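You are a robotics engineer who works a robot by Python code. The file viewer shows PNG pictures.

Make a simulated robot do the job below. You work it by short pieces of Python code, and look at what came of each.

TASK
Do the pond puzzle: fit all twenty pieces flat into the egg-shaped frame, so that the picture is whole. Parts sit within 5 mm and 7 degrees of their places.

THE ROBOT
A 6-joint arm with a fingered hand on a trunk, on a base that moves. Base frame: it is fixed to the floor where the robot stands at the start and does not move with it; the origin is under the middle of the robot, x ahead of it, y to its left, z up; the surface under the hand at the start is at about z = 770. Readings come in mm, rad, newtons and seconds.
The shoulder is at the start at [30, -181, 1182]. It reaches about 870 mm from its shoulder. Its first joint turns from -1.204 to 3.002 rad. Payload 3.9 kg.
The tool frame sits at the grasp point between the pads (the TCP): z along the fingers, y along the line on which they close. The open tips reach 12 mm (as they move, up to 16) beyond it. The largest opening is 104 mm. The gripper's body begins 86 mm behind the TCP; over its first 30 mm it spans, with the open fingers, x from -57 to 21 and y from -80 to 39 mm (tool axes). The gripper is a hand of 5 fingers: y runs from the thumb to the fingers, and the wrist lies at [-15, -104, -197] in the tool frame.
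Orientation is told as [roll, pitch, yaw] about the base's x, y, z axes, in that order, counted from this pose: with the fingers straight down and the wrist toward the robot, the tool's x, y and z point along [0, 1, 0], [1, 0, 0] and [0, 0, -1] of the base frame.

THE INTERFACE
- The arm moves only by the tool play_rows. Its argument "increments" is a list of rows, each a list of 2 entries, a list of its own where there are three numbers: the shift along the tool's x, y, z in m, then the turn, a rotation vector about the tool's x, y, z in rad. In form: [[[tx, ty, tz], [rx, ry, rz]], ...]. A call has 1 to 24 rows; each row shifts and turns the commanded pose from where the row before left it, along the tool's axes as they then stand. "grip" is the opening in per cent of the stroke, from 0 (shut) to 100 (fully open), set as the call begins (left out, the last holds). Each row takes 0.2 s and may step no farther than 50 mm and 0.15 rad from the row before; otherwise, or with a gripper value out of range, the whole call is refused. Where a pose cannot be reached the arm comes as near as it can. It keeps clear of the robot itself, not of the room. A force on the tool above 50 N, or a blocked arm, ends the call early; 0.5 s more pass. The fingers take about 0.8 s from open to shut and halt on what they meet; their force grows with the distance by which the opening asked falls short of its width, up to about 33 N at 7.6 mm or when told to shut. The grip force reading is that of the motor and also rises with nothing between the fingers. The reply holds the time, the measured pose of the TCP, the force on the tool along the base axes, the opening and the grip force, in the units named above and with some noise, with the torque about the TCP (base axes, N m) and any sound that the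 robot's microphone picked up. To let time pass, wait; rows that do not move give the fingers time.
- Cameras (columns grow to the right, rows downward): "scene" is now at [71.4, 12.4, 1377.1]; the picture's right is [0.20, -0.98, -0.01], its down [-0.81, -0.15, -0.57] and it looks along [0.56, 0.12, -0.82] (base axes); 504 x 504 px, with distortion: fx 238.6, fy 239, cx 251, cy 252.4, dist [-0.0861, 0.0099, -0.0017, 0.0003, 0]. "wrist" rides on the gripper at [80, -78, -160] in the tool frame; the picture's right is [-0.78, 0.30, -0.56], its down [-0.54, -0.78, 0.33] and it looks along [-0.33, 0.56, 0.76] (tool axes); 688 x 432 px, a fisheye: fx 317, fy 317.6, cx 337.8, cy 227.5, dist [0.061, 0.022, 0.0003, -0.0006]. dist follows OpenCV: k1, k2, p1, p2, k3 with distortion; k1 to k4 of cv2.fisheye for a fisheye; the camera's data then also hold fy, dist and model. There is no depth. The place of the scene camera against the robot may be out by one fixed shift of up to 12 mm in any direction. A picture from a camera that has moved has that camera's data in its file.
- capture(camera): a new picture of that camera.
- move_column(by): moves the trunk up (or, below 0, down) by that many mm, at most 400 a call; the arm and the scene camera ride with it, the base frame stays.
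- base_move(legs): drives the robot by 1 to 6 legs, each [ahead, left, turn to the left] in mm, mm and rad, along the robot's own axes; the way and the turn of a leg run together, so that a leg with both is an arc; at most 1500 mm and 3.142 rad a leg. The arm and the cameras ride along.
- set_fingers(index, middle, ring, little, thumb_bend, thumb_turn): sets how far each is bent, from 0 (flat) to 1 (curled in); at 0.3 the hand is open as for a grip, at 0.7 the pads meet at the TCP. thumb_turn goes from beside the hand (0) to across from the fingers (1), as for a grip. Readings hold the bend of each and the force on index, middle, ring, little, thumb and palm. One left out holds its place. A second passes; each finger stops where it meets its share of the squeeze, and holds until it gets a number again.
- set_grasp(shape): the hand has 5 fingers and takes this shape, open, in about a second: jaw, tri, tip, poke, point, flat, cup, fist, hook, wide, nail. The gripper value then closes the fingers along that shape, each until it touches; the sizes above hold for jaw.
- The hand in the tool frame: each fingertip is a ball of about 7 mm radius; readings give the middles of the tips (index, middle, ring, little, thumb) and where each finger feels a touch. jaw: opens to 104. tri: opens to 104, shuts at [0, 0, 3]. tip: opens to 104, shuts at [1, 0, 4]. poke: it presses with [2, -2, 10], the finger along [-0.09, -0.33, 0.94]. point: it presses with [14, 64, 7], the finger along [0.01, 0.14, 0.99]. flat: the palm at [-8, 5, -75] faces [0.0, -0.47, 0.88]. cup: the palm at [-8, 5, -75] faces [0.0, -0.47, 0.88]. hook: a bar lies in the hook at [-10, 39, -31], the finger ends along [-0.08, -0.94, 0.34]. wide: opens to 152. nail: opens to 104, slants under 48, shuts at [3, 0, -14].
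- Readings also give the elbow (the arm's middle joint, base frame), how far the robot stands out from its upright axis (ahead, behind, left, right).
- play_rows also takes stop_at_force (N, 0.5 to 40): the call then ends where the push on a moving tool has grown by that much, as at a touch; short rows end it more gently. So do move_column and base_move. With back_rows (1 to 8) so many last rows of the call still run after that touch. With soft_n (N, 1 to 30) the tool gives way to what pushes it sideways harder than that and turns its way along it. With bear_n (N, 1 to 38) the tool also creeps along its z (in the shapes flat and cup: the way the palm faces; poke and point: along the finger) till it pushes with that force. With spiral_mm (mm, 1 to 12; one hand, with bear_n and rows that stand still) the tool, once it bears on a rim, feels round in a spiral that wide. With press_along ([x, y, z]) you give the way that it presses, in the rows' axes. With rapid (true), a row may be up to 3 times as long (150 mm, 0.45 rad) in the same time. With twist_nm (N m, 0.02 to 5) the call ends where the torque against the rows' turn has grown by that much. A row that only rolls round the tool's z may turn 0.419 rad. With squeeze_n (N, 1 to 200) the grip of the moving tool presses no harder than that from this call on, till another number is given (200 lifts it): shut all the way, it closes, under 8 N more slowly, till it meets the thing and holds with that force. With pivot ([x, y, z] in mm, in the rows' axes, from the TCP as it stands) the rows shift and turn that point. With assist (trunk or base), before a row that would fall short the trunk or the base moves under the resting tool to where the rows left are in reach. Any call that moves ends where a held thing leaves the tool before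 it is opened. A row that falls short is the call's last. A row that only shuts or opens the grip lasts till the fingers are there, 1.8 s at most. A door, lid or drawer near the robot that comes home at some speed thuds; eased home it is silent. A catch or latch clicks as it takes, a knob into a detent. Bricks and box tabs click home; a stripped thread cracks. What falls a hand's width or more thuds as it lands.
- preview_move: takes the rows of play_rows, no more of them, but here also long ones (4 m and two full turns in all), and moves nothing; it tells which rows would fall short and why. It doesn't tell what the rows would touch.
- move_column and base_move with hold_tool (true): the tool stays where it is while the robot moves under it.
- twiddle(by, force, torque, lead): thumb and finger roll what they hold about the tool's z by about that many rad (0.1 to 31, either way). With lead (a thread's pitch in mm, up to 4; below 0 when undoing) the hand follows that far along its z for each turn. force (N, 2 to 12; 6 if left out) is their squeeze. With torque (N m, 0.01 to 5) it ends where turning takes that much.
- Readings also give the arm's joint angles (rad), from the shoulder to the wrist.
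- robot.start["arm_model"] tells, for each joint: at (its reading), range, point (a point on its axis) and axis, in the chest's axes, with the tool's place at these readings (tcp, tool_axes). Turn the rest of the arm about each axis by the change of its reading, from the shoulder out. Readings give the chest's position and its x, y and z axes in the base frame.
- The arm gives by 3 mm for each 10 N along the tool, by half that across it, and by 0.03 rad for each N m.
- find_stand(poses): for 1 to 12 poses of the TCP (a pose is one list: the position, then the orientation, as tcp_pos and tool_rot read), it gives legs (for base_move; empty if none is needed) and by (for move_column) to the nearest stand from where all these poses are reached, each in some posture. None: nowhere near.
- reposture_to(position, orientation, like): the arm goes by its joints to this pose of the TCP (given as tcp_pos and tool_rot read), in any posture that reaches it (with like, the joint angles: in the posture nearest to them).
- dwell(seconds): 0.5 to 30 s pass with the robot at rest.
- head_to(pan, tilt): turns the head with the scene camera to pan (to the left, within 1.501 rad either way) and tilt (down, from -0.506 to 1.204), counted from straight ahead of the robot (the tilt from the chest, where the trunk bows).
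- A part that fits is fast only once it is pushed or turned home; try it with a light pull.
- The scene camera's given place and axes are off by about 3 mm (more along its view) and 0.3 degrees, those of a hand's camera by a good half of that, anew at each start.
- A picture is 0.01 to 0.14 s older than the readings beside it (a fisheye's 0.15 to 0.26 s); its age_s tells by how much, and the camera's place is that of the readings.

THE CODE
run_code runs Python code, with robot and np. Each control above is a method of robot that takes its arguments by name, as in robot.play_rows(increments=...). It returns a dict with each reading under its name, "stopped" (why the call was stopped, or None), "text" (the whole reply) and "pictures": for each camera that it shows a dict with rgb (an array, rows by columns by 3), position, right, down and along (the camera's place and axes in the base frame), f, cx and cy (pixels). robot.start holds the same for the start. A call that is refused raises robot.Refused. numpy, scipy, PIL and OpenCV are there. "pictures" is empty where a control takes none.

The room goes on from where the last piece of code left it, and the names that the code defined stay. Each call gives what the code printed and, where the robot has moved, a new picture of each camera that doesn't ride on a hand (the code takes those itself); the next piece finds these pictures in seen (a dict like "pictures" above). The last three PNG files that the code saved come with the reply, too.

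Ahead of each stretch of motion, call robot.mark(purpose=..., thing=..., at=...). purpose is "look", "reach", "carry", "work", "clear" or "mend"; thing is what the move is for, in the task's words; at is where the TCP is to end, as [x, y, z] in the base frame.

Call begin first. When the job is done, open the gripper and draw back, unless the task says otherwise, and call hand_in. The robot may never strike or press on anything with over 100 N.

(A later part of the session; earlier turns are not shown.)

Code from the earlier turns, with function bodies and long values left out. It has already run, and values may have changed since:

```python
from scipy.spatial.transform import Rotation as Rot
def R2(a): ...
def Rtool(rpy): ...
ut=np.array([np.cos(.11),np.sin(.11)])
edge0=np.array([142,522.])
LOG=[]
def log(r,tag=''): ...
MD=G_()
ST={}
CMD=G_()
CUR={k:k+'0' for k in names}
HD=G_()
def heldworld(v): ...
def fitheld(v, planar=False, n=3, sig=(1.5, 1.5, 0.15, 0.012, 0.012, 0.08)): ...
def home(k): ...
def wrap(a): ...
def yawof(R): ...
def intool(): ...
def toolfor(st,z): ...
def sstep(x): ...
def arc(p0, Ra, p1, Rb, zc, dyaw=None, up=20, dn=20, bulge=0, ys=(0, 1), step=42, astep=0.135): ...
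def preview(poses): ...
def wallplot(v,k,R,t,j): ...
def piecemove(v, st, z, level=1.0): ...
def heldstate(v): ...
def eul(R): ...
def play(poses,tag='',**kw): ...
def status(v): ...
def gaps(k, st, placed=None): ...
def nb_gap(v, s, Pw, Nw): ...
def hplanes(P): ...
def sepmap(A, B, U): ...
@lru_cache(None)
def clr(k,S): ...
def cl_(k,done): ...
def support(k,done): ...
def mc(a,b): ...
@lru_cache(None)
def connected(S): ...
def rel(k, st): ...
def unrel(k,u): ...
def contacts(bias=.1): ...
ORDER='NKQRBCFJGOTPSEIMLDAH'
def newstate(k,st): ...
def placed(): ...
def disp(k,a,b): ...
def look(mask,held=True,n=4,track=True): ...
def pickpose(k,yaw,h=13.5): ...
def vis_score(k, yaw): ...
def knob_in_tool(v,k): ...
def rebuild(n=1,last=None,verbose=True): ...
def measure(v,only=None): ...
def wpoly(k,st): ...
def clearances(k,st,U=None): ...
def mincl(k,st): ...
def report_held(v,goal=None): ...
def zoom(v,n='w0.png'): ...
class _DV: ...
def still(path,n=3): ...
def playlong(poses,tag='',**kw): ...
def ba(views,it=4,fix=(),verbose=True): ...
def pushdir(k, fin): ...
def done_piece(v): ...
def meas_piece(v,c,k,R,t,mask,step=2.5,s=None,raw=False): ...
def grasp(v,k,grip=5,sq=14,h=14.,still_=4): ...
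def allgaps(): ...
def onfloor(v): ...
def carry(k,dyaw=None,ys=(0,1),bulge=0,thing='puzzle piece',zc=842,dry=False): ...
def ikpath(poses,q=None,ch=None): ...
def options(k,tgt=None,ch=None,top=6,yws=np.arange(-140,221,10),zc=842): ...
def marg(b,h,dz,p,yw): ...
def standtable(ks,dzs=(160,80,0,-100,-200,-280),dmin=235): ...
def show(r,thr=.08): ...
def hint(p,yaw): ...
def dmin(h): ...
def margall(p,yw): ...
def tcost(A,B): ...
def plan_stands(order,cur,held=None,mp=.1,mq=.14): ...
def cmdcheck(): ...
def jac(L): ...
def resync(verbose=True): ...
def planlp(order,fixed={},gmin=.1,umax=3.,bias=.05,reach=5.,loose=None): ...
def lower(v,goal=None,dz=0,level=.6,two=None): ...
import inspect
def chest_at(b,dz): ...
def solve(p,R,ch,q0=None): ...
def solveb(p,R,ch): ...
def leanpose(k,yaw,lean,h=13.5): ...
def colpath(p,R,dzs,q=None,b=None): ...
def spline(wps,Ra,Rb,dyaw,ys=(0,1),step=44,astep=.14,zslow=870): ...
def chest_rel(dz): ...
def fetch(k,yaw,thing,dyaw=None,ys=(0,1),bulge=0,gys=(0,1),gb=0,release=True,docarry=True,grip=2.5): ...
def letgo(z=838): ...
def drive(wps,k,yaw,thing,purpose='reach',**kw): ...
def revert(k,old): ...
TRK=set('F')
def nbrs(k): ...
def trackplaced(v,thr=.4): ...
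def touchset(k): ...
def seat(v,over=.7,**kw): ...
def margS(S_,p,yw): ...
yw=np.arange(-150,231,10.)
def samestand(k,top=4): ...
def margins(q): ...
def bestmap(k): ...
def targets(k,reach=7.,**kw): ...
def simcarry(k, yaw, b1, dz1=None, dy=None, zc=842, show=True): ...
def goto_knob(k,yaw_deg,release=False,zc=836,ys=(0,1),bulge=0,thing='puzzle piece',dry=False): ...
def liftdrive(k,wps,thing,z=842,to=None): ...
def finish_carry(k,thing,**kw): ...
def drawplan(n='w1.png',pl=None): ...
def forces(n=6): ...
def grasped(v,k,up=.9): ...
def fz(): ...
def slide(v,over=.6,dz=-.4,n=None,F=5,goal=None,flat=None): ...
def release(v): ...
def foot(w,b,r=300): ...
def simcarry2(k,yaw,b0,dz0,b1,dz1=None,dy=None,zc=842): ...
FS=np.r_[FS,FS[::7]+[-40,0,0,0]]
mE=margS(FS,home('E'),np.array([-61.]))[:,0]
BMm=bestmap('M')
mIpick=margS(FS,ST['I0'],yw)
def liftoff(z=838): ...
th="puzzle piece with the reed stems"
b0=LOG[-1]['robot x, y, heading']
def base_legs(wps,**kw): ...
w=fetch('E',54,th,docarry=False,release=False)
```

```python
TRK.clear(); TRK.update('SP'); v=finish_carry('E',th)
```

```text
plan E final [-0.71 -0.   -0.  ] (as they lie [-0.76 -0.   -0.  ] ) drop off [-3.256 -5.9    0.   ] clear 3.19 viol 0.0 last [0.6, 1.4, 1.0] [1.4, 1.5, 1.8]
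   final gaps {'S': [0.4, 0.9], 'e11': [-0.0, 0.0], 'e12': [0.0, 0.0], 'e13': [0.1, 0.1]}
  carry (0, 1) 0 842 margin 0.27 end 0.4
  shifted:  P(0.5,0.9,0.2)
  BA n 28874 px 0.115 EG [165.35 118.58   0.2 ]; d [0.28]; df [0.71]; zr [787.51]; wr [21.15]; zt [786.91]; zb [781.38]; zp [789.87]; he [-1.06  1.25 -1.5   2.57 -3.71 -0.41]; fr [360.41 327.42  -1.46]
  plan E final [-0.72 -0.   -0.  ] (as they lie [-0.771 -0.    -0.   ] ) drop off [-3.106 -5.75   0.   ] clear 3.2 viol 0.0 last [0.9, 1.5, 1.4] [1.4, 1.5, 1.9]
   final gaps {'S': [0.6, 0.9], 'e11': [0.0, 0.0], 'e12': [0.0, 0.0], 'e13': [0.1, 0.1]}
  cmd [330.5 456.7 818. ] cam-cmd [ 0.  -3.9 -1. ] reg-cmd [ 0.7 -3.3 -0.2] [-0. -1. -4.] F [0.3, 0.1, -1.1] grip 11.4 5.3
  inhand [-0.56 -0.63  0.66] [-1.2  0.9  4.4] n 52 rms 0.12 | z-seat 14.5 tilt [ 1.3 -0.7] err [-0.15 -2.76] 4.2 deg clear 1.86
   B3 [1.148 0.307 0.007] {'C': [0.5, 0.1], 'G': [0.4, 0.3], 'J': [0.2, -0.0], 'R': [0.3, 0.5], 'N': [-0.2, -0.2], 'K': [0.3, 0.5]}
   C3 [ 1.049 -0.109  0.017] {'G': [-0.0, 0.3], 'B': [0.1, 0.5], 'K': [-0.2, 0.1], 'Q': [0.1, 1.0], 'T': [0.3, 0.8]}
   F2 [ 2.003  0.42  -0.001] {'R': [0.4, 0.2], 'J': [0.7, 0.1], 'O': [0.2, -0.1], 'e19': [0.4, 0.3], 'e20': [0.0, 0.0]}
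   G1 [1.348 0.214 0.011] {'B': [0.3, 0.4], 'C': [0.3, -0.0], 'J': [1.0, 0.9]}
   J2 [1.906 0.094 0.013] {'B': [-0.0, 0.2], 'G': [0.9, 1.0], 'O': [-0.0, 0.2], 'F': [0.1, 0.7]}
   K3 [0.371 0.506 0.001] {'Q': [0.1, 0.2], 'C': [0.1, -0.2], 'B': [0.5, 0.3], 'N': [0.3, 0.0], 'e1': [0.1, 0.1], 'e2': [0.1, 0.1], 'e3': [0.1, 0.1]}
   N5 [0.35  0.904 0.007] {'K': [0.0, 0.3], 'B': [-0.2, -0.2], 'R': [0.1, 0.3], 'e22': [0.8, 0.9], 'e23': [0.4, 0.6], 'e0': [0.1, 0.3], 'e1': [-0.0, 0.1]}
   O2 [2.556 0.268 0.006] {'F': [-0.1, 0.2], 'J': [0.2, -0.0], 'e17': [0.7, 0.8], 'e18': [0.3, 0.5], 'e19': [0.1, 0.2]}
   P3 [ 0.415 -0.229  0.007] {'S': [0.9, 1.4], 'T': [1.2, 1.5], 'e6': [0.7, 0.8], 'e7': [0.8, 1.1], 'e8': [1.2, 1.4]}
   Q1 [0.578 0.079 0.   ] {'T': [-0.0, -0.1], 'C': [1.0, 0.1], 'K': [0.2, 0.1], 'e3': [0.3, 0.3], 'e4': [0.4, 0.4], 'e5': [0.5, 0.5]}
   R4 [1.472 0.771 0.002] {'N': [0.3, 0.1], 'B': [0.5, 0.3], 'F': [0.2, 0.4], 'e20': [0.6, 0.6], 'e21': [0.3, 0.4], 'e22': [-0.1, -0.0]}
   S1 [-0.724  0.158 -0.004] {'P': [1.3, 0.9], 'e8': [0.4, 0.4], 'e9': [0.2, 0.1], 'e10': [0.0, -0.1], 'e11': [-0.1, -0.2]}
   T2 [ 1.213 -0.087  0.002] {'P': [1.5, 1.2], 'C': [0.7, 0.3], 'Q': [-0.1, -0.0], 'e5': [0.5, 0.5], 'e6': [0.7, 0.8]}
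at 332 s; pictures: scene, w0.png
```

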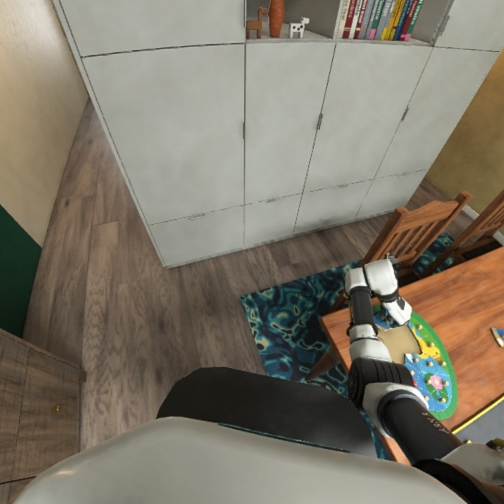

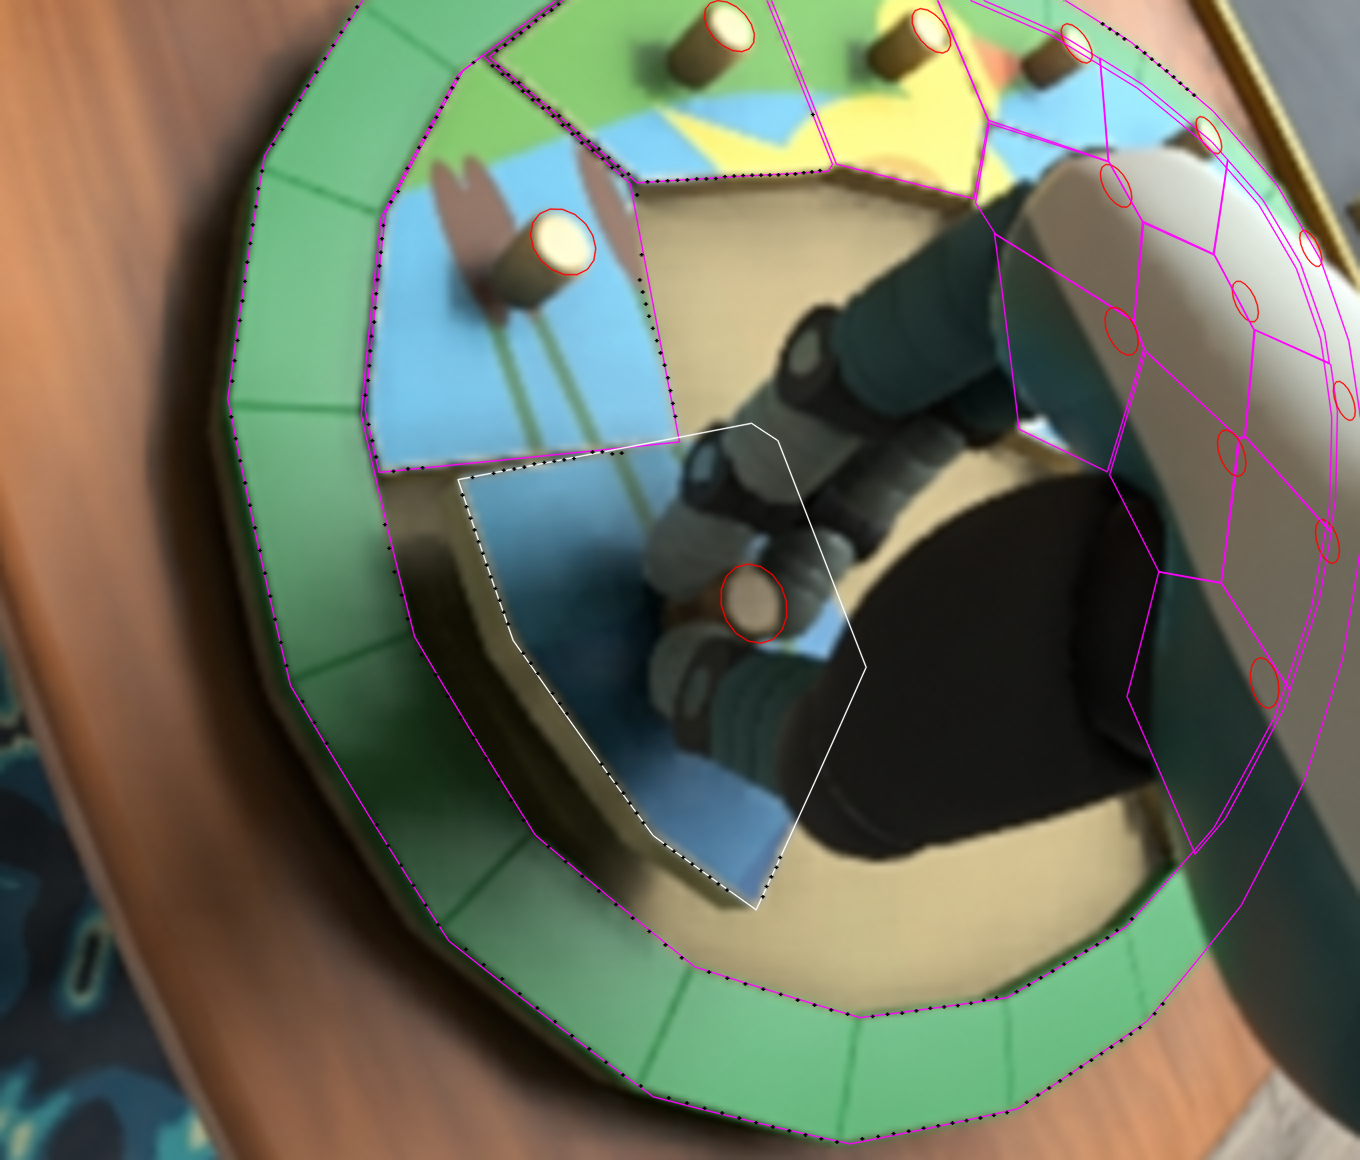

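```python
def seat(v,over=.7,goal=None,**kw):
    touchset(HD.k); v=lower(v,dz=kw.pop('dz',-.1),**kw); print('   mean F',LOG[-1].get('mean force'))
    if heldstate(v)[1]<MD.zp+2.5: v=slide(v,over=over,goal=goal)
    zoom(v); return v
v=seat(v,goal=HD.fin+[.3,.6,0])
```

```text
cmd [330.5 459.5 815.5] cam-cmd [-0.1 -3.   0.2] reg-cmd [ 0.8 -2.5  0.3] [ 1. -2.  1.] F [0.0, 0.2, -0.3] grip 11.1 5.3
  inhand [-0.66 -0.49  0.74] [-1.5  1.   4.2] n 63 rms 0.12 | z-seat 12.6 tilt [ 0.7 -0.5] err [0.2  0.95] 0.0 deg clear 2.52
  cmd [330.3 458.5 802.7] cam-cmd [-0.4 -2.3  1.1] reg-cmd [-0.2 -1.1  0.5] [ 2. -2. -2.] F [0.3, -0.7, 0.0] grip 6.2 4.2
  inhand [-1.32 -0.15  1.02] [-1.1  0.8  3.8] n 58 rms 0.12 | z-seat 0.4 tilt [ 0.3 -0.4] err [-0.65  2.07] -0.5 deg clear 0.81
   mean F [0.15, -0.07, 0.03]
  cmd [334.3 462.8 801.9] cam-cmd [ 0.7 -0.8  0.9] reg-cmd [ 0.9 -0.6  0.7] [-0.  0. -1.] F [-0.9, -1.5, 0.0] grip 13.0 5.3
  inhand [-0.48 -0.8   0.39] [-0.4  0.5  3.7] n 55 rms 0.19 | z-seat -0.9 tilt [-0.4  0.2] err [0.84 0.1 ] -0.1 deg clear -0.20
   mean F [-1.25, -1.81, 1.6] gaps {'S': [-0.2, -0.0], 'e11': [-0.1, -0.1], 'e12': [0.1, 0.1], 'e13': [0.4, 0.4]}
   flat: err [1.   0.63] -0.5 gaps {'S': [-0.1, -0.4], 'e11': [-0.4, -0.6], 'e12': [-0.2, -0.5], 'e13': [-0.0, -0.2]}
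at 337 s; pictures: scene, w0.png
```

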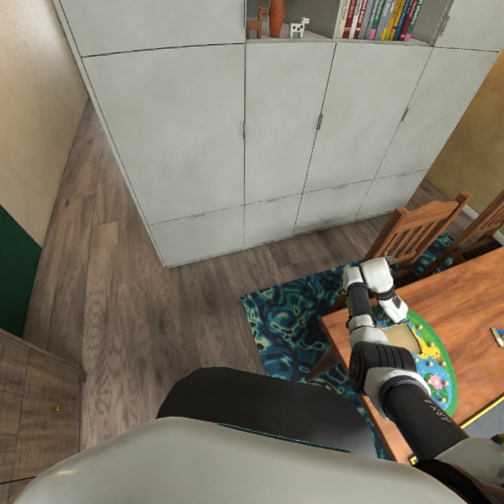

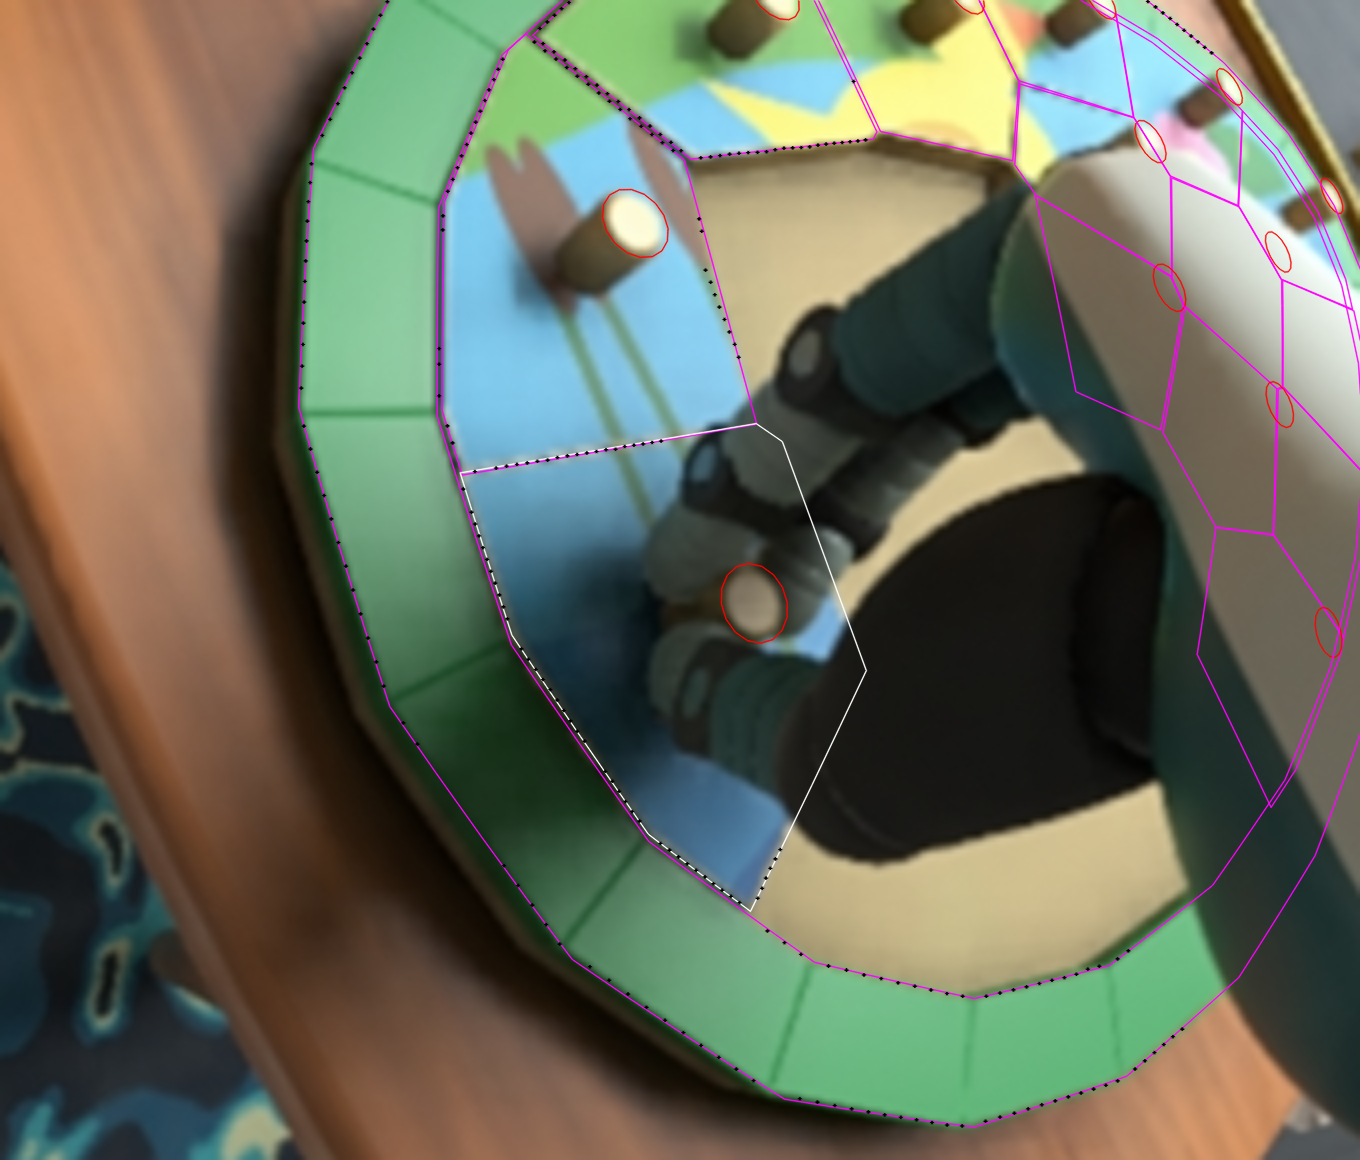

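```python
w=release(v); print('M',options('M'))
b=LOG[-1]['robot x, y, heading']
for o in('IMLDAH','MILDAH'): pl=plan_stands(o,[b[0],b[1],b[2],160],mp=.15,mq=.22)
for b1 in([-200,40,1.2],[-150,75,.9],[-209,75,1.1],[-98,75,1.0],[-180,20,1.1],[-160,30,1.0]):
    ch=chest_at(b1,160); print(b1)
    for k in 'IM': print('  ',k,options(k,ch=ch,top=2))
```

```text
release moved E [0. 0.] 0.0 tool axes [0. 0.] gaps {'S': [-0.1, -0.4], 'e11': [-0.4, -0.6], 'e12': [-0.2, -0.5], 'e13': [-0.0, -0.2]}
M [(-0.239, 0.15, 200, -111, (0, 1), 0, 0.07), (-0.292, 0.11, 170, -111, (0, 1), -70, 0.11), (-0.322, 0.07, 160, -111, (0, 1), -70, 0.11), (-0.342, 0.06, 210, -111, (0, 1), 0, 0.07), (-0.354, 0.02, 150, -111, (0, 1), -70, 0.11), (-0.39, -0.03, 140, -111, (0, 1), -70, 0.1)]
total 37.3
I [-127.03  -30.      1.3   160.  ] [-127.03  -30.      1.3   120.  ] [-20.    17.81   0.16   0.26]
M [-127.03  -30.      1.3   120.  ] [-127.03  -30.      1.3   120.  ] [ 190.   -111.19    0.2     0.53]
L [-44.69 -65.     0.9  120.  ] [-46.22  40.     1.4  120.  ] [140.    -5.45   0.17   0.68]
D [-46.22  40.     1.4  120.  ] [-46.22  40.     1.4  120.  ] [-60.   222.6    0.25   0.38]
A [-46.22  40.     1.4   40.  ] [-188.56  -65.      1.2    40.  ] [10.   13.54  0.25  0.35]
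H [-188.56  -65.      1.2   120.  ] [-188.56  -65.      1.2    40.  ] [ 10.   -46.69   0.17   0.23]
total 37.1
M [-127.03  -30.      1.3   160.  ] [-127.03  -30.      1.3   160.  ] [ 160.   -111.19    0.26    0.37]
I [-127.03  -30.      1.3   160.  ] [-127.03  -30.      1.3   120.  ] [-20.    17.81   0.16   0.26]
L [-44.69 -65.     0.9  120.  ] [-46.22  40.     1.4  120.  ] [140.    -5.45   0.17   0.68]
D [-46.22  40.     1.4  120.  ] [-46.22  40.     1.4  120.  ] [-60.   222.6    0.25   0.38]
A [-46.22  40.     1.4   40.  ] [-188.56  -65.      1.2    40.  ] [10.   13.54  0.25  0.35]
H [-188.56  -65.      1.2   120.  ] [-188.56  -65.      1.2    40.  ] [ 10.   -46.69   0.17   0.23]
[-200, 40, 1.2]
   I []
   M [(-0.057, 0.29, 140, -111, (0, 1), 0, 0.1), (-0.078, 0.28, 150, -111, (0, 1), 0, 0.11)]
[-150, 75, 0.9]
   I []
   M [(-0.043, 0.31, 140, -111, (0, 1), 0, 0.1), (-0.07, 0.26, 130, -111, (0, 1), 0, 0.09)]
[-209, 75, 1.1]
   I []
   M [(-0.07, 0.26, 130, -111, (0, 1), 0, 0.09), (-0.134, 0.17, 120, -111, (0, 1), 0, 0.08)]
[-98, 75, 1.0]
   I []
   M [(-0.047, 0.3, 140, -111, (0, 1), 0, 0.1), (-0.059, 0.35, 150, -111, (0, 1), 0, 0.11)]
[-180, 20, 1.1]
   I []
   M [(-0.176, 0.2, 160, -111, (0, 1), 0, 0.11), (-0.191, 0.17, 150, -111, (0, 1), 0, 0.11)]
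[-160, 30, 1.0]
   I []
   M [(-0.151, 0.21, 150, -111, (0, 1), 0, 0.11), (-0.167, 0.2, 160, -111, (0, 1), 0, 0.11)]
at 338 s; pictures: scene
```

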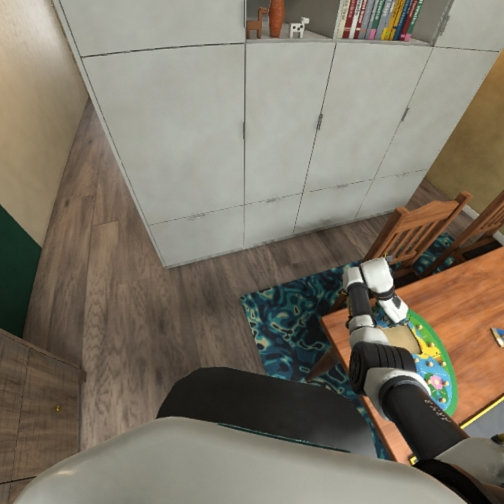

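```python
for b1,dz in(([-127,-30,1.3],160),([-127,-30,1.3],135),([-120,-10,1.25],140),([-120,-10,1.25],120),([-150,0,1.2],120),([-180,20,1.1],90),([-110,-20,1.3],145)):
    ch=chest_at(b1,dz); print(b1,dz)
    for k in 'IML': print('  ',k,options(k,ch=ch,top=2))
```

```text
[-127, -30, 1.3] 160
   I [(0.022, 0.12, -20, 18, (0, 1), -70, 0.07)]
   M [(-0.081, 0.33, 170, -111, (0, 1), 0, 0.11), (-0.084, 0.36, 180, -111, (0, 1), 0, 0.1)]
   L []
[-127, -30, 1.3] 135
   I []
   M [(-0.108, 0.27, 190, -111, (0, 1), 0, 0.08), (-0.134, 0.25, 180, -111, (0, 1), 0, 0.1)]
   L []
[-120, -10, 1.25] 140
   I []
   M [(-0.084, 0.31, 180, -111, (0, 1), 0, 0.1), (-0.134, 0.25, 190, -111, (0, 1), 0, 0.08)]
   L []
[-120, -10, 1.25] 120
   I []
   M [(-0.116, 0.27, 190, -111, (0, 1), 0, 0.08), (-0.223, 0.16, 180, -111, (0, 1), 0, 0.1)]
   L []
[-150, 0, 1.2] 120
   I [(-0.104, -0.0, -40, 18, (0.4, 1), -70, 0.07)]
   M [(-0.113, 0.27, 170, -111, (0, 1), 0, 0.11), (-0.143, 0.24, 180, -111, (0, 1), 0, 0.1)]
   L []
[-180, 20, 1.1] 90
   I [(-0.153, -0.05, -20, 18, (0, 1), -70, 0.07)]
   M [(-0.079, 0.29, 160, -111, (0, 1), 0, 0.11), (-0.164, 0.19, 150, -111, (0, 1), 0, 0.11)]
   L []
[-110, -20, 1.3] 145
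   I []
   M [(-0.082, 0.33, 190, -111, (0, 1), 0, 0.08), (-0.153, 0.23, 180, -111, (0, 1), 0, 0.1)]
   L []
at 338 s; pictures: none, as the robot has not moved
```

```python
for b1 in([-127,-30,1.3],[-135,-20,1.27],[-140,-30,1.3],[-120,-25,1.33],[-145,-10,1.22]):
    print(b1,options('I',ch=chest_at(b1,160),top=2,yws=np.arange(-45,20,5)),simcarry2('I',-20,b1,160,b1))
```

```text
[-127, -30, 1.3] [(0.022, 0.12, -20, 18, (0, 1), -70, 0.07), (-0.149, -0.03, -5, 18, (0, 1), -70, 0.07)] (0.26, 0.13, (0.13, 0.17, -100, (0, 1), [0.66, -0.06, 0.49, -0.74, -1.15, 1.69]))
[-135, -20, 1.27] [(0.073, 0.18, -20, 18, (0, 1), -70, 0.07), (0.007, 0.1, -25, 18, (0, 1), -70, 0.07)] (0.26, 0.24, (0.19, 0.19, -100, (0, 1), [0.65, -0.07, 0.52, -0.75, -1.14, 1.66]))
[-140, -30, 1.3] [(0.051, 0.16, -15, 18, (0, 1), -70, 0.07), (0.027, 0.13, -20, 18, (0, 1), -70, 0.07)] (-9.0, -2.83, (-2.73, -2.65, -50, (0.3, 1), [-1.9, 3.04, 0.43, -0.83, 0.79, 4.98]))
[-120, -25, 1.33] [(-0.13, -0.02, -15, 18, (0, 1), -70, 0.07)] (0.22, 0.03, (0.02, 0.26, -100, (0, 1), [0.6, -0.05, 0.62, -0.72, -1.2, 1.66]))
[-145, -10, 1.22] [(0.072, 0.18, -15, 18, (0, 1), -70, 0.07), (0.064, 0.17, -20, 18, (0, 1), -70, 0.07)] (0.21, 0.29, (0.17, 0.17, -50, (0, 1), [0.66, -0.09, 0.49, -0.77, -1.11, 1.64]))
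at 338 s; pictures: none, as the robot has not moved
```

```python
th="puzzle piece with the orange fish's head"
liftoff(); r=drive([(-137,-15,1.265)],'I',-19,th); o=options('I',top=3,yws=np.arange(-45,20,3)); print(o)
if o and o[0][1]>.1: v=fetch('I',o[0][2],th,ys=o[0][4],bulge=o[0][5],release=False)
```

```text
base [-134.2    -17.1      1.262] d 334 cmd [325.9 305.3 838. ] read [323.4, 306.0, 837.6] t 341.8
  resync [-2.1  1.4 -0.4] [ 0.4  1.4 -1.2]
[(0.082, 0.18, -21, 18, (0, 1), -70, 0.07), (0.077, 0.17, -24, 18, (0, 1), -70, 0.07), (0.063, 0.16, -15, 18, (0, 1), -70, 0.07)]
  reach (0, 1) 50 rows 17 margin 0.21 
  cmd [ 614.1 -259.2  828.9] cam-cmd [-0.2  1.4  3.4] reg-cmd [-0.4  0.9  3.6] [ -7. -17.  12.] F [0.1, 0.5, 0.0] grip 0.0 33.7
  knob [-0.6  1.6 45.7]
  grip 9.8 6.9 [5.2, 5.2, 0.1, 0.1, 7.9, 0.0] [-0.1, 0.4, 0.6] 350.1
  grasp turned it 0.4 deg; sd [0.073 0.061 0.003] n 57 rms 0.13 in tool [-0.5 -0.2 12.9]
  plan I final [-0.245 -0.7   -0.   ] (as they lie [-0.646 -0.463 -0.   ] ) drop off [ 1.891 -4.475  0.   ] clear 3.22 viol 0.0 last [1.0, 1.5, 1.4] [1.4, 1.5, 1.9]
   final gaps {'E': [2.4, 2.8], 'e13': [0.2, 0.2], 'e14': [0.1, 0.1], 'e15': [0.0, 0.0]}
  carry (0, 1) -100 842 margin 0.21 end 0.28
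  BA n 31173 px 0.117 EG [165.32 118.58   0.2 ]; d [0.27]; df [0.74]; zr [787.42]; wr [21.14]; zt [786.82]; zb [781.24]; zp [789.76]; he [-1.2   1.29 -1.51  2.56 -3.64 -0.22]; fr [360.28 327.32  -1.46]
  plan I final [-0.258 -0.703 -0.   ] (as they lie [-0.651 -0.471 -0.   ] ) drop off [ 1.886 -4.483  0.   ] clear 3.22 viol 0.0 last [1.0, 1.5, 1.4] [1.4, 1.5, 1.9]
   final gaps {'E': [2.3, 2.6], 'e13': [0.2, 0.2], 'e14': [0.1, 0.1], 'e15': [0.0, 0.0]}
  cmd [281.5 420.3 815.9] cam-cmd [ 2.3 -0.9  1.1] reg-cmd [ 2.2 -0.6  1.4] [ 2.  2. -0.] F [0.1, -0.3, 0.1] grip 5.3 4.3
  inhand [ 1.54  0.13 -1.28] [-1.9 -0.2 -1. ] n 43 rms 0.09 | z-seat 14.2 tilt [2.  0.2] err [ 2.1 -2.1] -1.0 deg clear 2.24
   B3 [1.188 0.306 0.007] {'C': [0.5, 0.1], 'G': [0.4, 0.4], 'J': [0.2, -0.1], 'R': [0.3, 0.5], 'N': [-0.2, -0.2], 'K': [0.3, 0.5]}
   C3 [ 1.085 -0.102  0.017] {'G': [-0.0, 0.3], 'B': [0.1, 0.5], 'K': [-0.2, 0.1], 'Q': [0.2, 1.0], 'T': [0.3, 0.7]}
   E1 [-1.183  0.944 -0.005] {'S': [0.1, -0.2], 'e11': [-0.4, -0.5], 'e12': [-0.2, -0.4], 'e13': [0.1, -0.1]}
   F2 [ 2.02   0.388 -0.001] {'R': [0.4, 0.2], 'J': [0.8, 0.0], 'O': [0.2, -0.0], 'e19': [0.4, 0.3], 'e20': [0.0, 0.0]}
   G1 [1.35  0.215 0.01 ] {'B': [0.4, 0.4], 'C': [0.3, -0.0], 'J': [1.0, 0.9]}
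   J2 [1.93  0.081 0.013] {'B': [-0.1, 0.2], 'G': [0.9, 1.0], 'O': [0.0, 0.2], 'F': [0.0, 0.7]}
   K3 [0.416 0.522 0.001] {'Q': [0.1, 0.2], 'C': [0.1, -0.2], 'B': [0.5, 0.3], 'N': [0.3, 0.0], 'e1': [0.1, 0.1], 'e2': [0.1, 0.1], 'e3': [0.1, 0.1]}
   N5 [0.397 0.903 0.007] {'K': [0.0, 0.3], 'B': [-0.2, -0.2], 'R': [0.1, 0.3], 'e22': [0.8, 0.8], 'e23': [0.4, 0.6], 'e0': [0.1, 0.3], 'e1': [-0.0, 0.1]}
   O2 [2.532 0.212 0.005] {'F': [-0.0, 0.2], 'J': [0.2, 0.0], 'e17': [0.7, 0.8], 'e18': [0.3, 0.5], 'e19': [0.1, 0.1]}
   P3 [ 0.42  -0.186  0.007] {'S': [1.0, 1.3], 'T': [1.2, 1.6], 'e6': [0.7, 0.8], 'e7': [0.8, 1.1], 'e8': [1.1, 1.4]}
   Q1 [ 0.612  0.106 -0.   ] {'T': [-0.1, -0.2], 'C': [1.0, 0.2], 'K': [0.2, 0.1], 'e3': [0.3, 0.3], 'e4': [0.4, 0.4], 'e5': [0.5, 0.5]}
   R4 [1.508 0.753 0.002] {'N': [0.3, 0.1], 'B': [0.5, 0.3], 'F': [0.2, 0.4], 'e20': [0.6, 0.6], 'e21': [0.3, 0.3], 'e22': [-0.1, -0.0]}
   S1 [-0.781  0.299  0.   ] {'E': [-0.2, 0.1], 'P': [1.3, 1.0], 'e8': [0.1, 0.1], 'e9': [-0.0, -0.0], 'e10': [-0.1, -0.1], 'e11': [-0.1, -0.1]}
   T2 [ 1.28  -0.043  0.002] {'P': [1.6, 1.2], 'C': [0.7, 0.3], 'Q': [-0.2, -0.1], 'e5': [0.5, 0.5], 'e6': [0.7, 0.8]}
at 357 s; pictures: scene, w1.png, w0.png
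```

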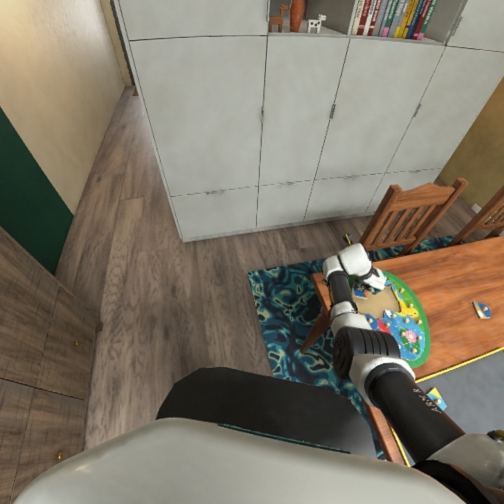

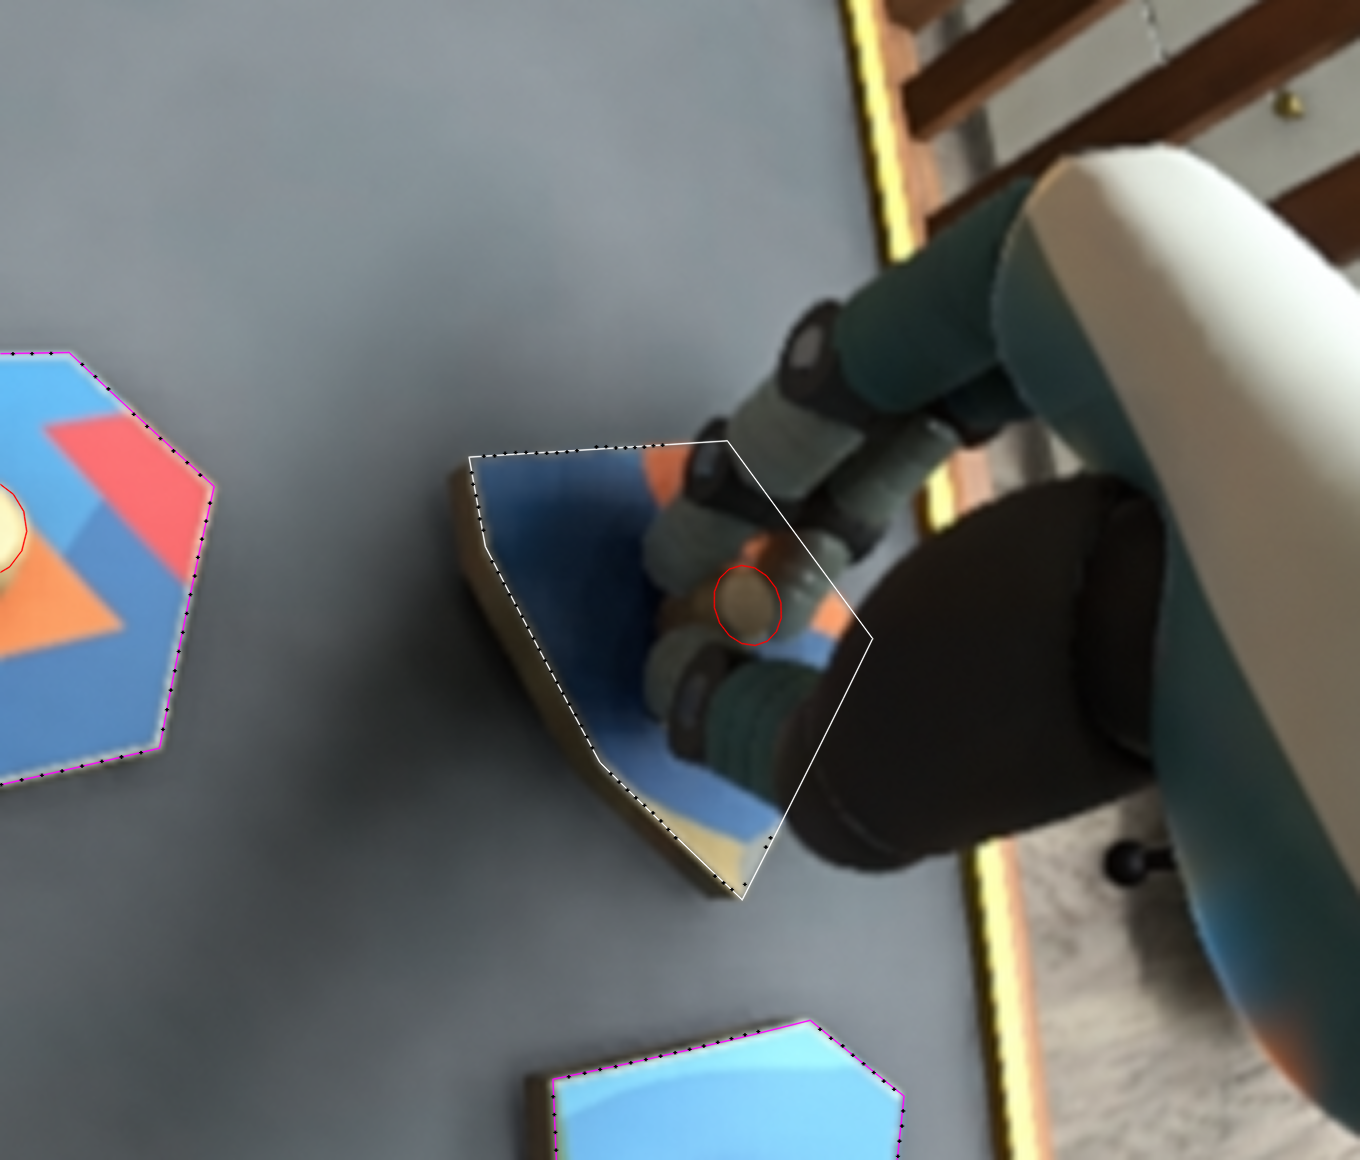

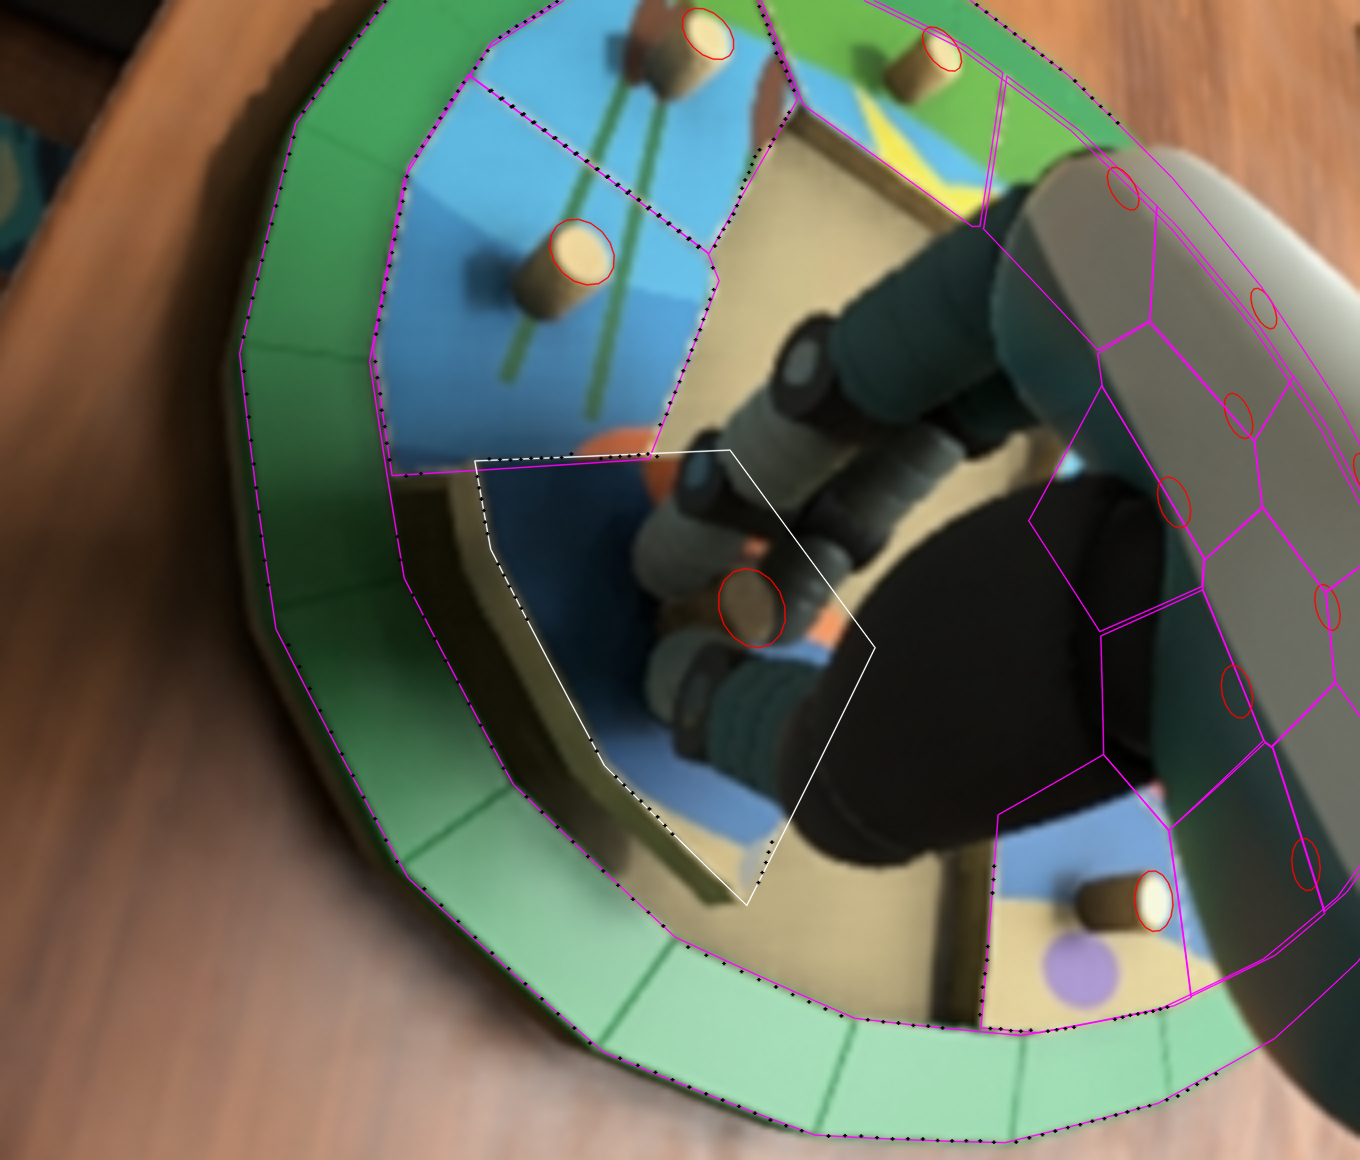

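```python
src=inspect.getsource(planlp).replace("for sl_,c0 in((10,0),(5,5),(2,9.5),(.6,12.3),(0,14.1))","for sl_,c0 in SLOPES").replace('def planlp','def planlp2')
exec(src)
def mkslopes(pts):
    out=[]; y=0; x=0
    for x1,s in pts: out.append((s,y-s*x)); y+=s*(x1-x); x=x1
    return out+[(0,y)]
done=[x for x in ORDER if CUR[x] and CUR[x][1]!='0']; fx={x:rel(x,ST[CUR[x]]) for x in done}
for pts in([(1,10),(1.5,5),(2,2),(3,.6)],[(1,10),(1.4,6),(1.8,4),(2.2,2.5),(3,.6)],[(1.2,10),(1.6,7),(2,4),(2.4,2),(3,.3)]):
    SLOPES=mkslopes(pts)
    for o in('IMLDAH','IMLADH','IAMLDH','IMADLH','IMDALH','IMDAHL','IMAHLD'):
        p_,_,_=planlp2(done+list(o),fx,gmin=.05,loose=.02); print(o,[float(round(p_[x][2],1)) for x in o],'I',p_['I'][0].round(3),'L',p_['L'][0].round(2),'M',p_['M'][0].round(2))
    print()
```

```text
IMLDAH [3.0, 3.0, 2.6, 1.4, 1.5, 1.9] I [-0.258 -0.703 -0.   ] L [-1.19  0.73 -0.  ] M [0.1  1.22 0.  ]
IMLADH [3.0, 3.0, 2.6, 1.5, 1.4, 1.9] I [-0.258 -0.703 -0.   ] L [-1.19  0.73 -0.  ] M [ 0.1   1.22 -0.  ]
IAMLDH [3.0, 2.0, 2.6, 1.5, 1.7, 1.8] I [-0.78  -0.103 -0.   ] L [-1.35 -0.37 -0.  ] M [-0.54  1.29 -0.  ]
IMADLH [3.0, 2.4, 2.0, 1.9, 1.5, 1.7] I [-0.808 -0.048 -0.   ] L [-0.83 -0.   -0.  ] M [-0.98  1.39 -0.  ]
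IMDALH [3.0, 2.4, 1.9, 2.0, 1.5, 1.7] I [-0.806 -0.05  -0.   ] L [-0.81 -0.   -0.  ] M [-0.98  1.39 -0.  ]
IMDAHL [3.0, 2.4, 1.9, 2.0, 1.8, 1.5] I [-0.831 -0.    -0.   ] L [-0. -0. -0.] M [-0.98  1.39 -0.  ]
IMAHLD [3.0, 2.6, 2.0, 2.0, 1.5, 1.6] I [-0.789 -0.086 -0.   ] L [-1.35 -0.36 -0.  ] M [-0.48  1.33 -0.  ]

IMLDAH [3.0, 3.0, 2.6, 1.4, 1.5, 1.9] I [-0.276 -0.693 -0.   ] L [-1.19  0.72 -0.  ] M [ 0.12  1.22 -0.  ]
IMLADH [3.0, 3.0, 2.6, 1.5, 1.4, 1.9] I [-0.276 -0.693 -0.   ] L [-1.19  0.72 -0.  ] M [ 0.12  1.22 -0.  ]
IAMLDH [3.0, 1.8, 2.6, 1.5, 1.7, 1.8] I [-0.61  -0.442 -0.   ] L [-1.38 -0.58 -0.  ] M [-0.61  1.29 -0.  ]
IMADLH [3.0, 2.4, 2.0, 1.9, 1.5, 1.7] I [-0.806 -0.05  -0.   ] L [-0.83 -0.   -0.  ] M [-0.98  1.39 -0.  ]
IMDALH [3.0, 2.4, 1.8, 2.1, 1.5, 1.8] I [-0.86   0.056 -0.   ] L [-0.85 -0.   -0.  ] M [-0.98  1.39 -0.  ]
IMDAHL [3.0, 2.4, 1.8, 2.1, 1.8, 1.5] I [-0.86   0.056 -0.   ] L [-0. -0. -0.] M [-0.98  1.39 -0.  ]
IMAHLD [3.0, 2.6, 1.9, 2.1, 1.5, 1.7] I [-0.78  -0.102 -0.   ] L [-1.35 -0.37 -0.  ] M [-0.55  1.29 -0.  ]

IMLDAH [2.7, 3.0, 2.4, 1.3, 1.6, 1.9] I [-0.831 -0.    -0.   ] L [-1.16  0.98 -0.  ] M [-0.    1.19 -0.  ]
IMLADH [2.7, 3.0, 2.4, 1.6, 1.3, 1.9] I [-0.831 -0.    -0.   ] L [-1.16  0.98 -0.  ] M [-0.    1.19 -0.  ]
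IAMLDH [3.0, 2.0, 2.4, 1.6, 1.6, 1.8] I [-0.772 -0.118 -0.   ] L [-1.35 -0.38 -0.  ] M [-0.98  1.39 -0.  ]
IMADLH [3.0, 2.4, 2.0, 1.9, 1.5, 1.7] I [-0.806 -0.05  -0.   ] L [-0.85 -0.   -0.  ] M [-0.98  1.39 -0.  ]
IMDALH [3.0, 2.4, 1.8, 2.0, 1.6, 1.7] I [-0.816 -0.031 -0.   ] L [-0.79 -0.   -0.  ] M [-0.97  1.42 -0.  ]
IMDAHL [3.0, 2.4, 1.8, 2.0, 1.7, 1.6] I [-0.816 -0.031 -0.   ] L [-0. -0. -0.] M [-0.97  1.42 -0.  ]
IMAHLD [3.0, 2.4, 2.0, 2.0, 1.6, 1.6] I [-0.743 -0.176 -0.   ] L [-1.35 -0.42 -0.  ] M [-0.98  1.39 -0.  ]
at 357 s; pictures: none, as the robot has not moved
```

```python
HD.fin=unrel('I',np.array([-.83,0,0.])); print(gaps('I',HD.fin),pushdir('I',HD.fin),(HD.drop-HD.fin).round(2))
v=seat(v,over=.6)
b=LOG[-1]['robot x, y, heading']
for o in('MLDAH','MDAHL','MDALH','MADHL','MADLH','MAHLD'): pl=plan_stands(o,[b[0],b[1],b[2],160],mp=.15,mq=.25)
```

```text
{'E': [1.5, 1.7], 'e13': [0.0, 0.0], 'e14': [0.2, 0.2], 'e15': [0.4, 0.4]} [-0.736  0.506] [ 1.25 -5.13  0.  ]
  cmd [279.1 422.4 801.6] cam-cmd [ 2.2 -1.5  1.8] reg-cmd [ 2.2 -0.9  1.9] [ 1. -1.  2.] F [-0.1, -0.9, 1.7] grip 3.1 3.7
  inhand [ 0.16 -0.81 -0.56] [-0.5  0.7 -1. ] n 42 rms 0.21 | z-seat 1.0 tilt [-0.7 -0.8] err [-0.84  1.03] 0.1 deg clear 2.20
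   mean F [-0.2, -0.25, 1.15]
  cmd [277.8 427.1 801.1] cam-cmd [ 3.2 -1.1  1.7] reg-cmd [ 1.9 -1.4  1.4] [ 6. -3.  0.] F [0.2, -1.4, 2.7] grip 5.5 3.6
  inhand [0.73 0.34 0.1 ] [-0.7  0.2  0.2] n 56 rms 0.09 | z-seat -0.8 tilt [ 0.6 -0.3] err [-0.43 -0.81] 0.1 deg clear 0.25
   mean F [0.66, -1.18, 2.84] gaps {'E': [2.2, 2.6], 'e13': [0.4, 0.4], 'e14': [0.3, 0.3], 'e15': [0.3, 0.3]}
   flat: err [-0.63 -0.71] 0.3 gaps {'E': [2.3, 2.8], 'e13': [0.1, 0.2], 'e14': [-0.0, 0.2], 'e15': [0.0, 0.2]}
total 31.3
M [-148.69   75.      0.9   160.  ] [-148.69   75.      0.9   160.  ] [ 150.   -111.24    0.27    0.34]
L [-148.69   75.      0.9   160.  ] [-46.22  40.     1.4  160.  ] [-20.    -5.44   0.21   0.29]
D [-46.22  40.     1.4  120.  ] [-46.22  40.     1.4  120.  ] [-60.   222.73   0.25   0.38]
A [-46.22  40.     1.4   40.  ] [-188.56  -65.      1.2    40.  ] [10.   13.56  0.25  0.35]
H [-188.56  -65.      1.2   120.  ] [-196.29    5.      1.2   120.  ] [ 10.   -46.58   0.17   0.3 ]
total 33.0
M [-46.22  40.     1.3  160.  ] [-46.22  40.     1.3  160.  ] [ 210.   -111.24    0.23    0.74]
D [-46.22  40.     1.3   40.  ] [-46.22  40.     1.3   40.  ] [-80.   222.73   0.18   0.51]
A [-46.22  40.     1.4   40.  ] [-188.56  -65.      1.2    40.  ] [10.   13.56  0.25  0.35]
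H [-188.56  -65.      1.2   120.  ] [-196.29    5.      1.2   120.  ] [ 10.   -46.58   0.17   0.3 ]
L [-196.29    5.      1.2   160.  ] [-196.29    5.      1.2    40.  ] [-30.    -5.44   0.15   0.26]
total 31.5
M [-46.22  40.     1.3  160.  ] [-46.22  40.     1.3  160.  ] [ 210.   -111.24    0.23    0.74]
D [-46.22  40.     1.3   40.  ] [-46.22  40.     1.3   40.  ] [-80.   222.73   0.18   0.51]
A [-46.22  40.     1.4   40.  ] [-127.03  -30.      1.4    40.  ] [10.   13.56  0.25  0.37]
L [-130.55  -30.      0.6    40.  ] [-197.45  -30.      0.9    40.  ] [70.   -5.44  0.27  0.28]
H [-197.45  -30.      0.9    40.  ] [-197.45  -30.      1.1    40.  ] [ 20.   -46.58   0.27   0.29]
total 35.1
M [-130.89    5.      1.3   160.  ] [-130.89    5.      1.3   160.  ] [ 180.   -111.24    0.28    0.52]
A [-53.96 110.     1.3   40.  ] [ -30.76 -100.      1.5    40.  ] [40.   13.56  0.16  0.27]
D [ -30.76 -100.      1.5    40.  ] [ -30.76 -100.      1.5    40.  ] [-70.   222.73   0.15   0.36]
H [ -40.82 -100.      0.9    40.  ] [-205.19   40.      0.7    40.  ] [130.   -46.58   0.2    0.28]
L [-205.19   40.      0.7    40.  ] [-205.19   40.      1.1    40.  ] [-30.    -5.44   0.3    0.28]
total 33.8
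M [-58.99 110.     1.2  160.  ] [-58.99 110.     1.2  160.  ] [ 220.   -111.24    0.16    0.79]
A [-58.99 110.     1.2   40.  ] [-138.63   75.      1.3    40.  ] [20.   13.56  0.19  0.27]
D [-46.22  40.     1.3   40.  ] [-46.22  40.     1.3   40.  ] [-80.   222.73   0.18   0.51]
L [-130.55  -30.      0.6    40.  ] [-197.45  -30.      0.9    40.  ] [70.   -5.44  0.27  0.28]
H [-197.45  -30.      0.9    40.  ] [-197.45  -30.      1.1    40.  ] [ 20.   -46.58   0.27   0.29]
total 34.3
M [-58.99 110.     1.2  160.  ] [-58.99 110.     1.2  160.  ] [ 220.   -111.24    0.16    0.79]
A [-58.99 110.     1.2   40.  ] [-188.56  -65.      1.2    40.  ] [20.   13.56  0.19  0.39]
H [-188.56  -65.      1.2   120.  ] [-135.92    5.      1.2   120.  ] [ 10.   -46.58   0.17   0.28]
L [-44.69 -65.     0.9  120.  ] [-46.22  40.     1.4  120.  ] [140.    -5.44   0.17   0.68]
D [-46.22  40.     1.4  120.  ] [-46.22  40.     1.4  120.  ] [-60.   222.73   0.25   0.38]
at 360 s; pictures: scene, w0.png
```

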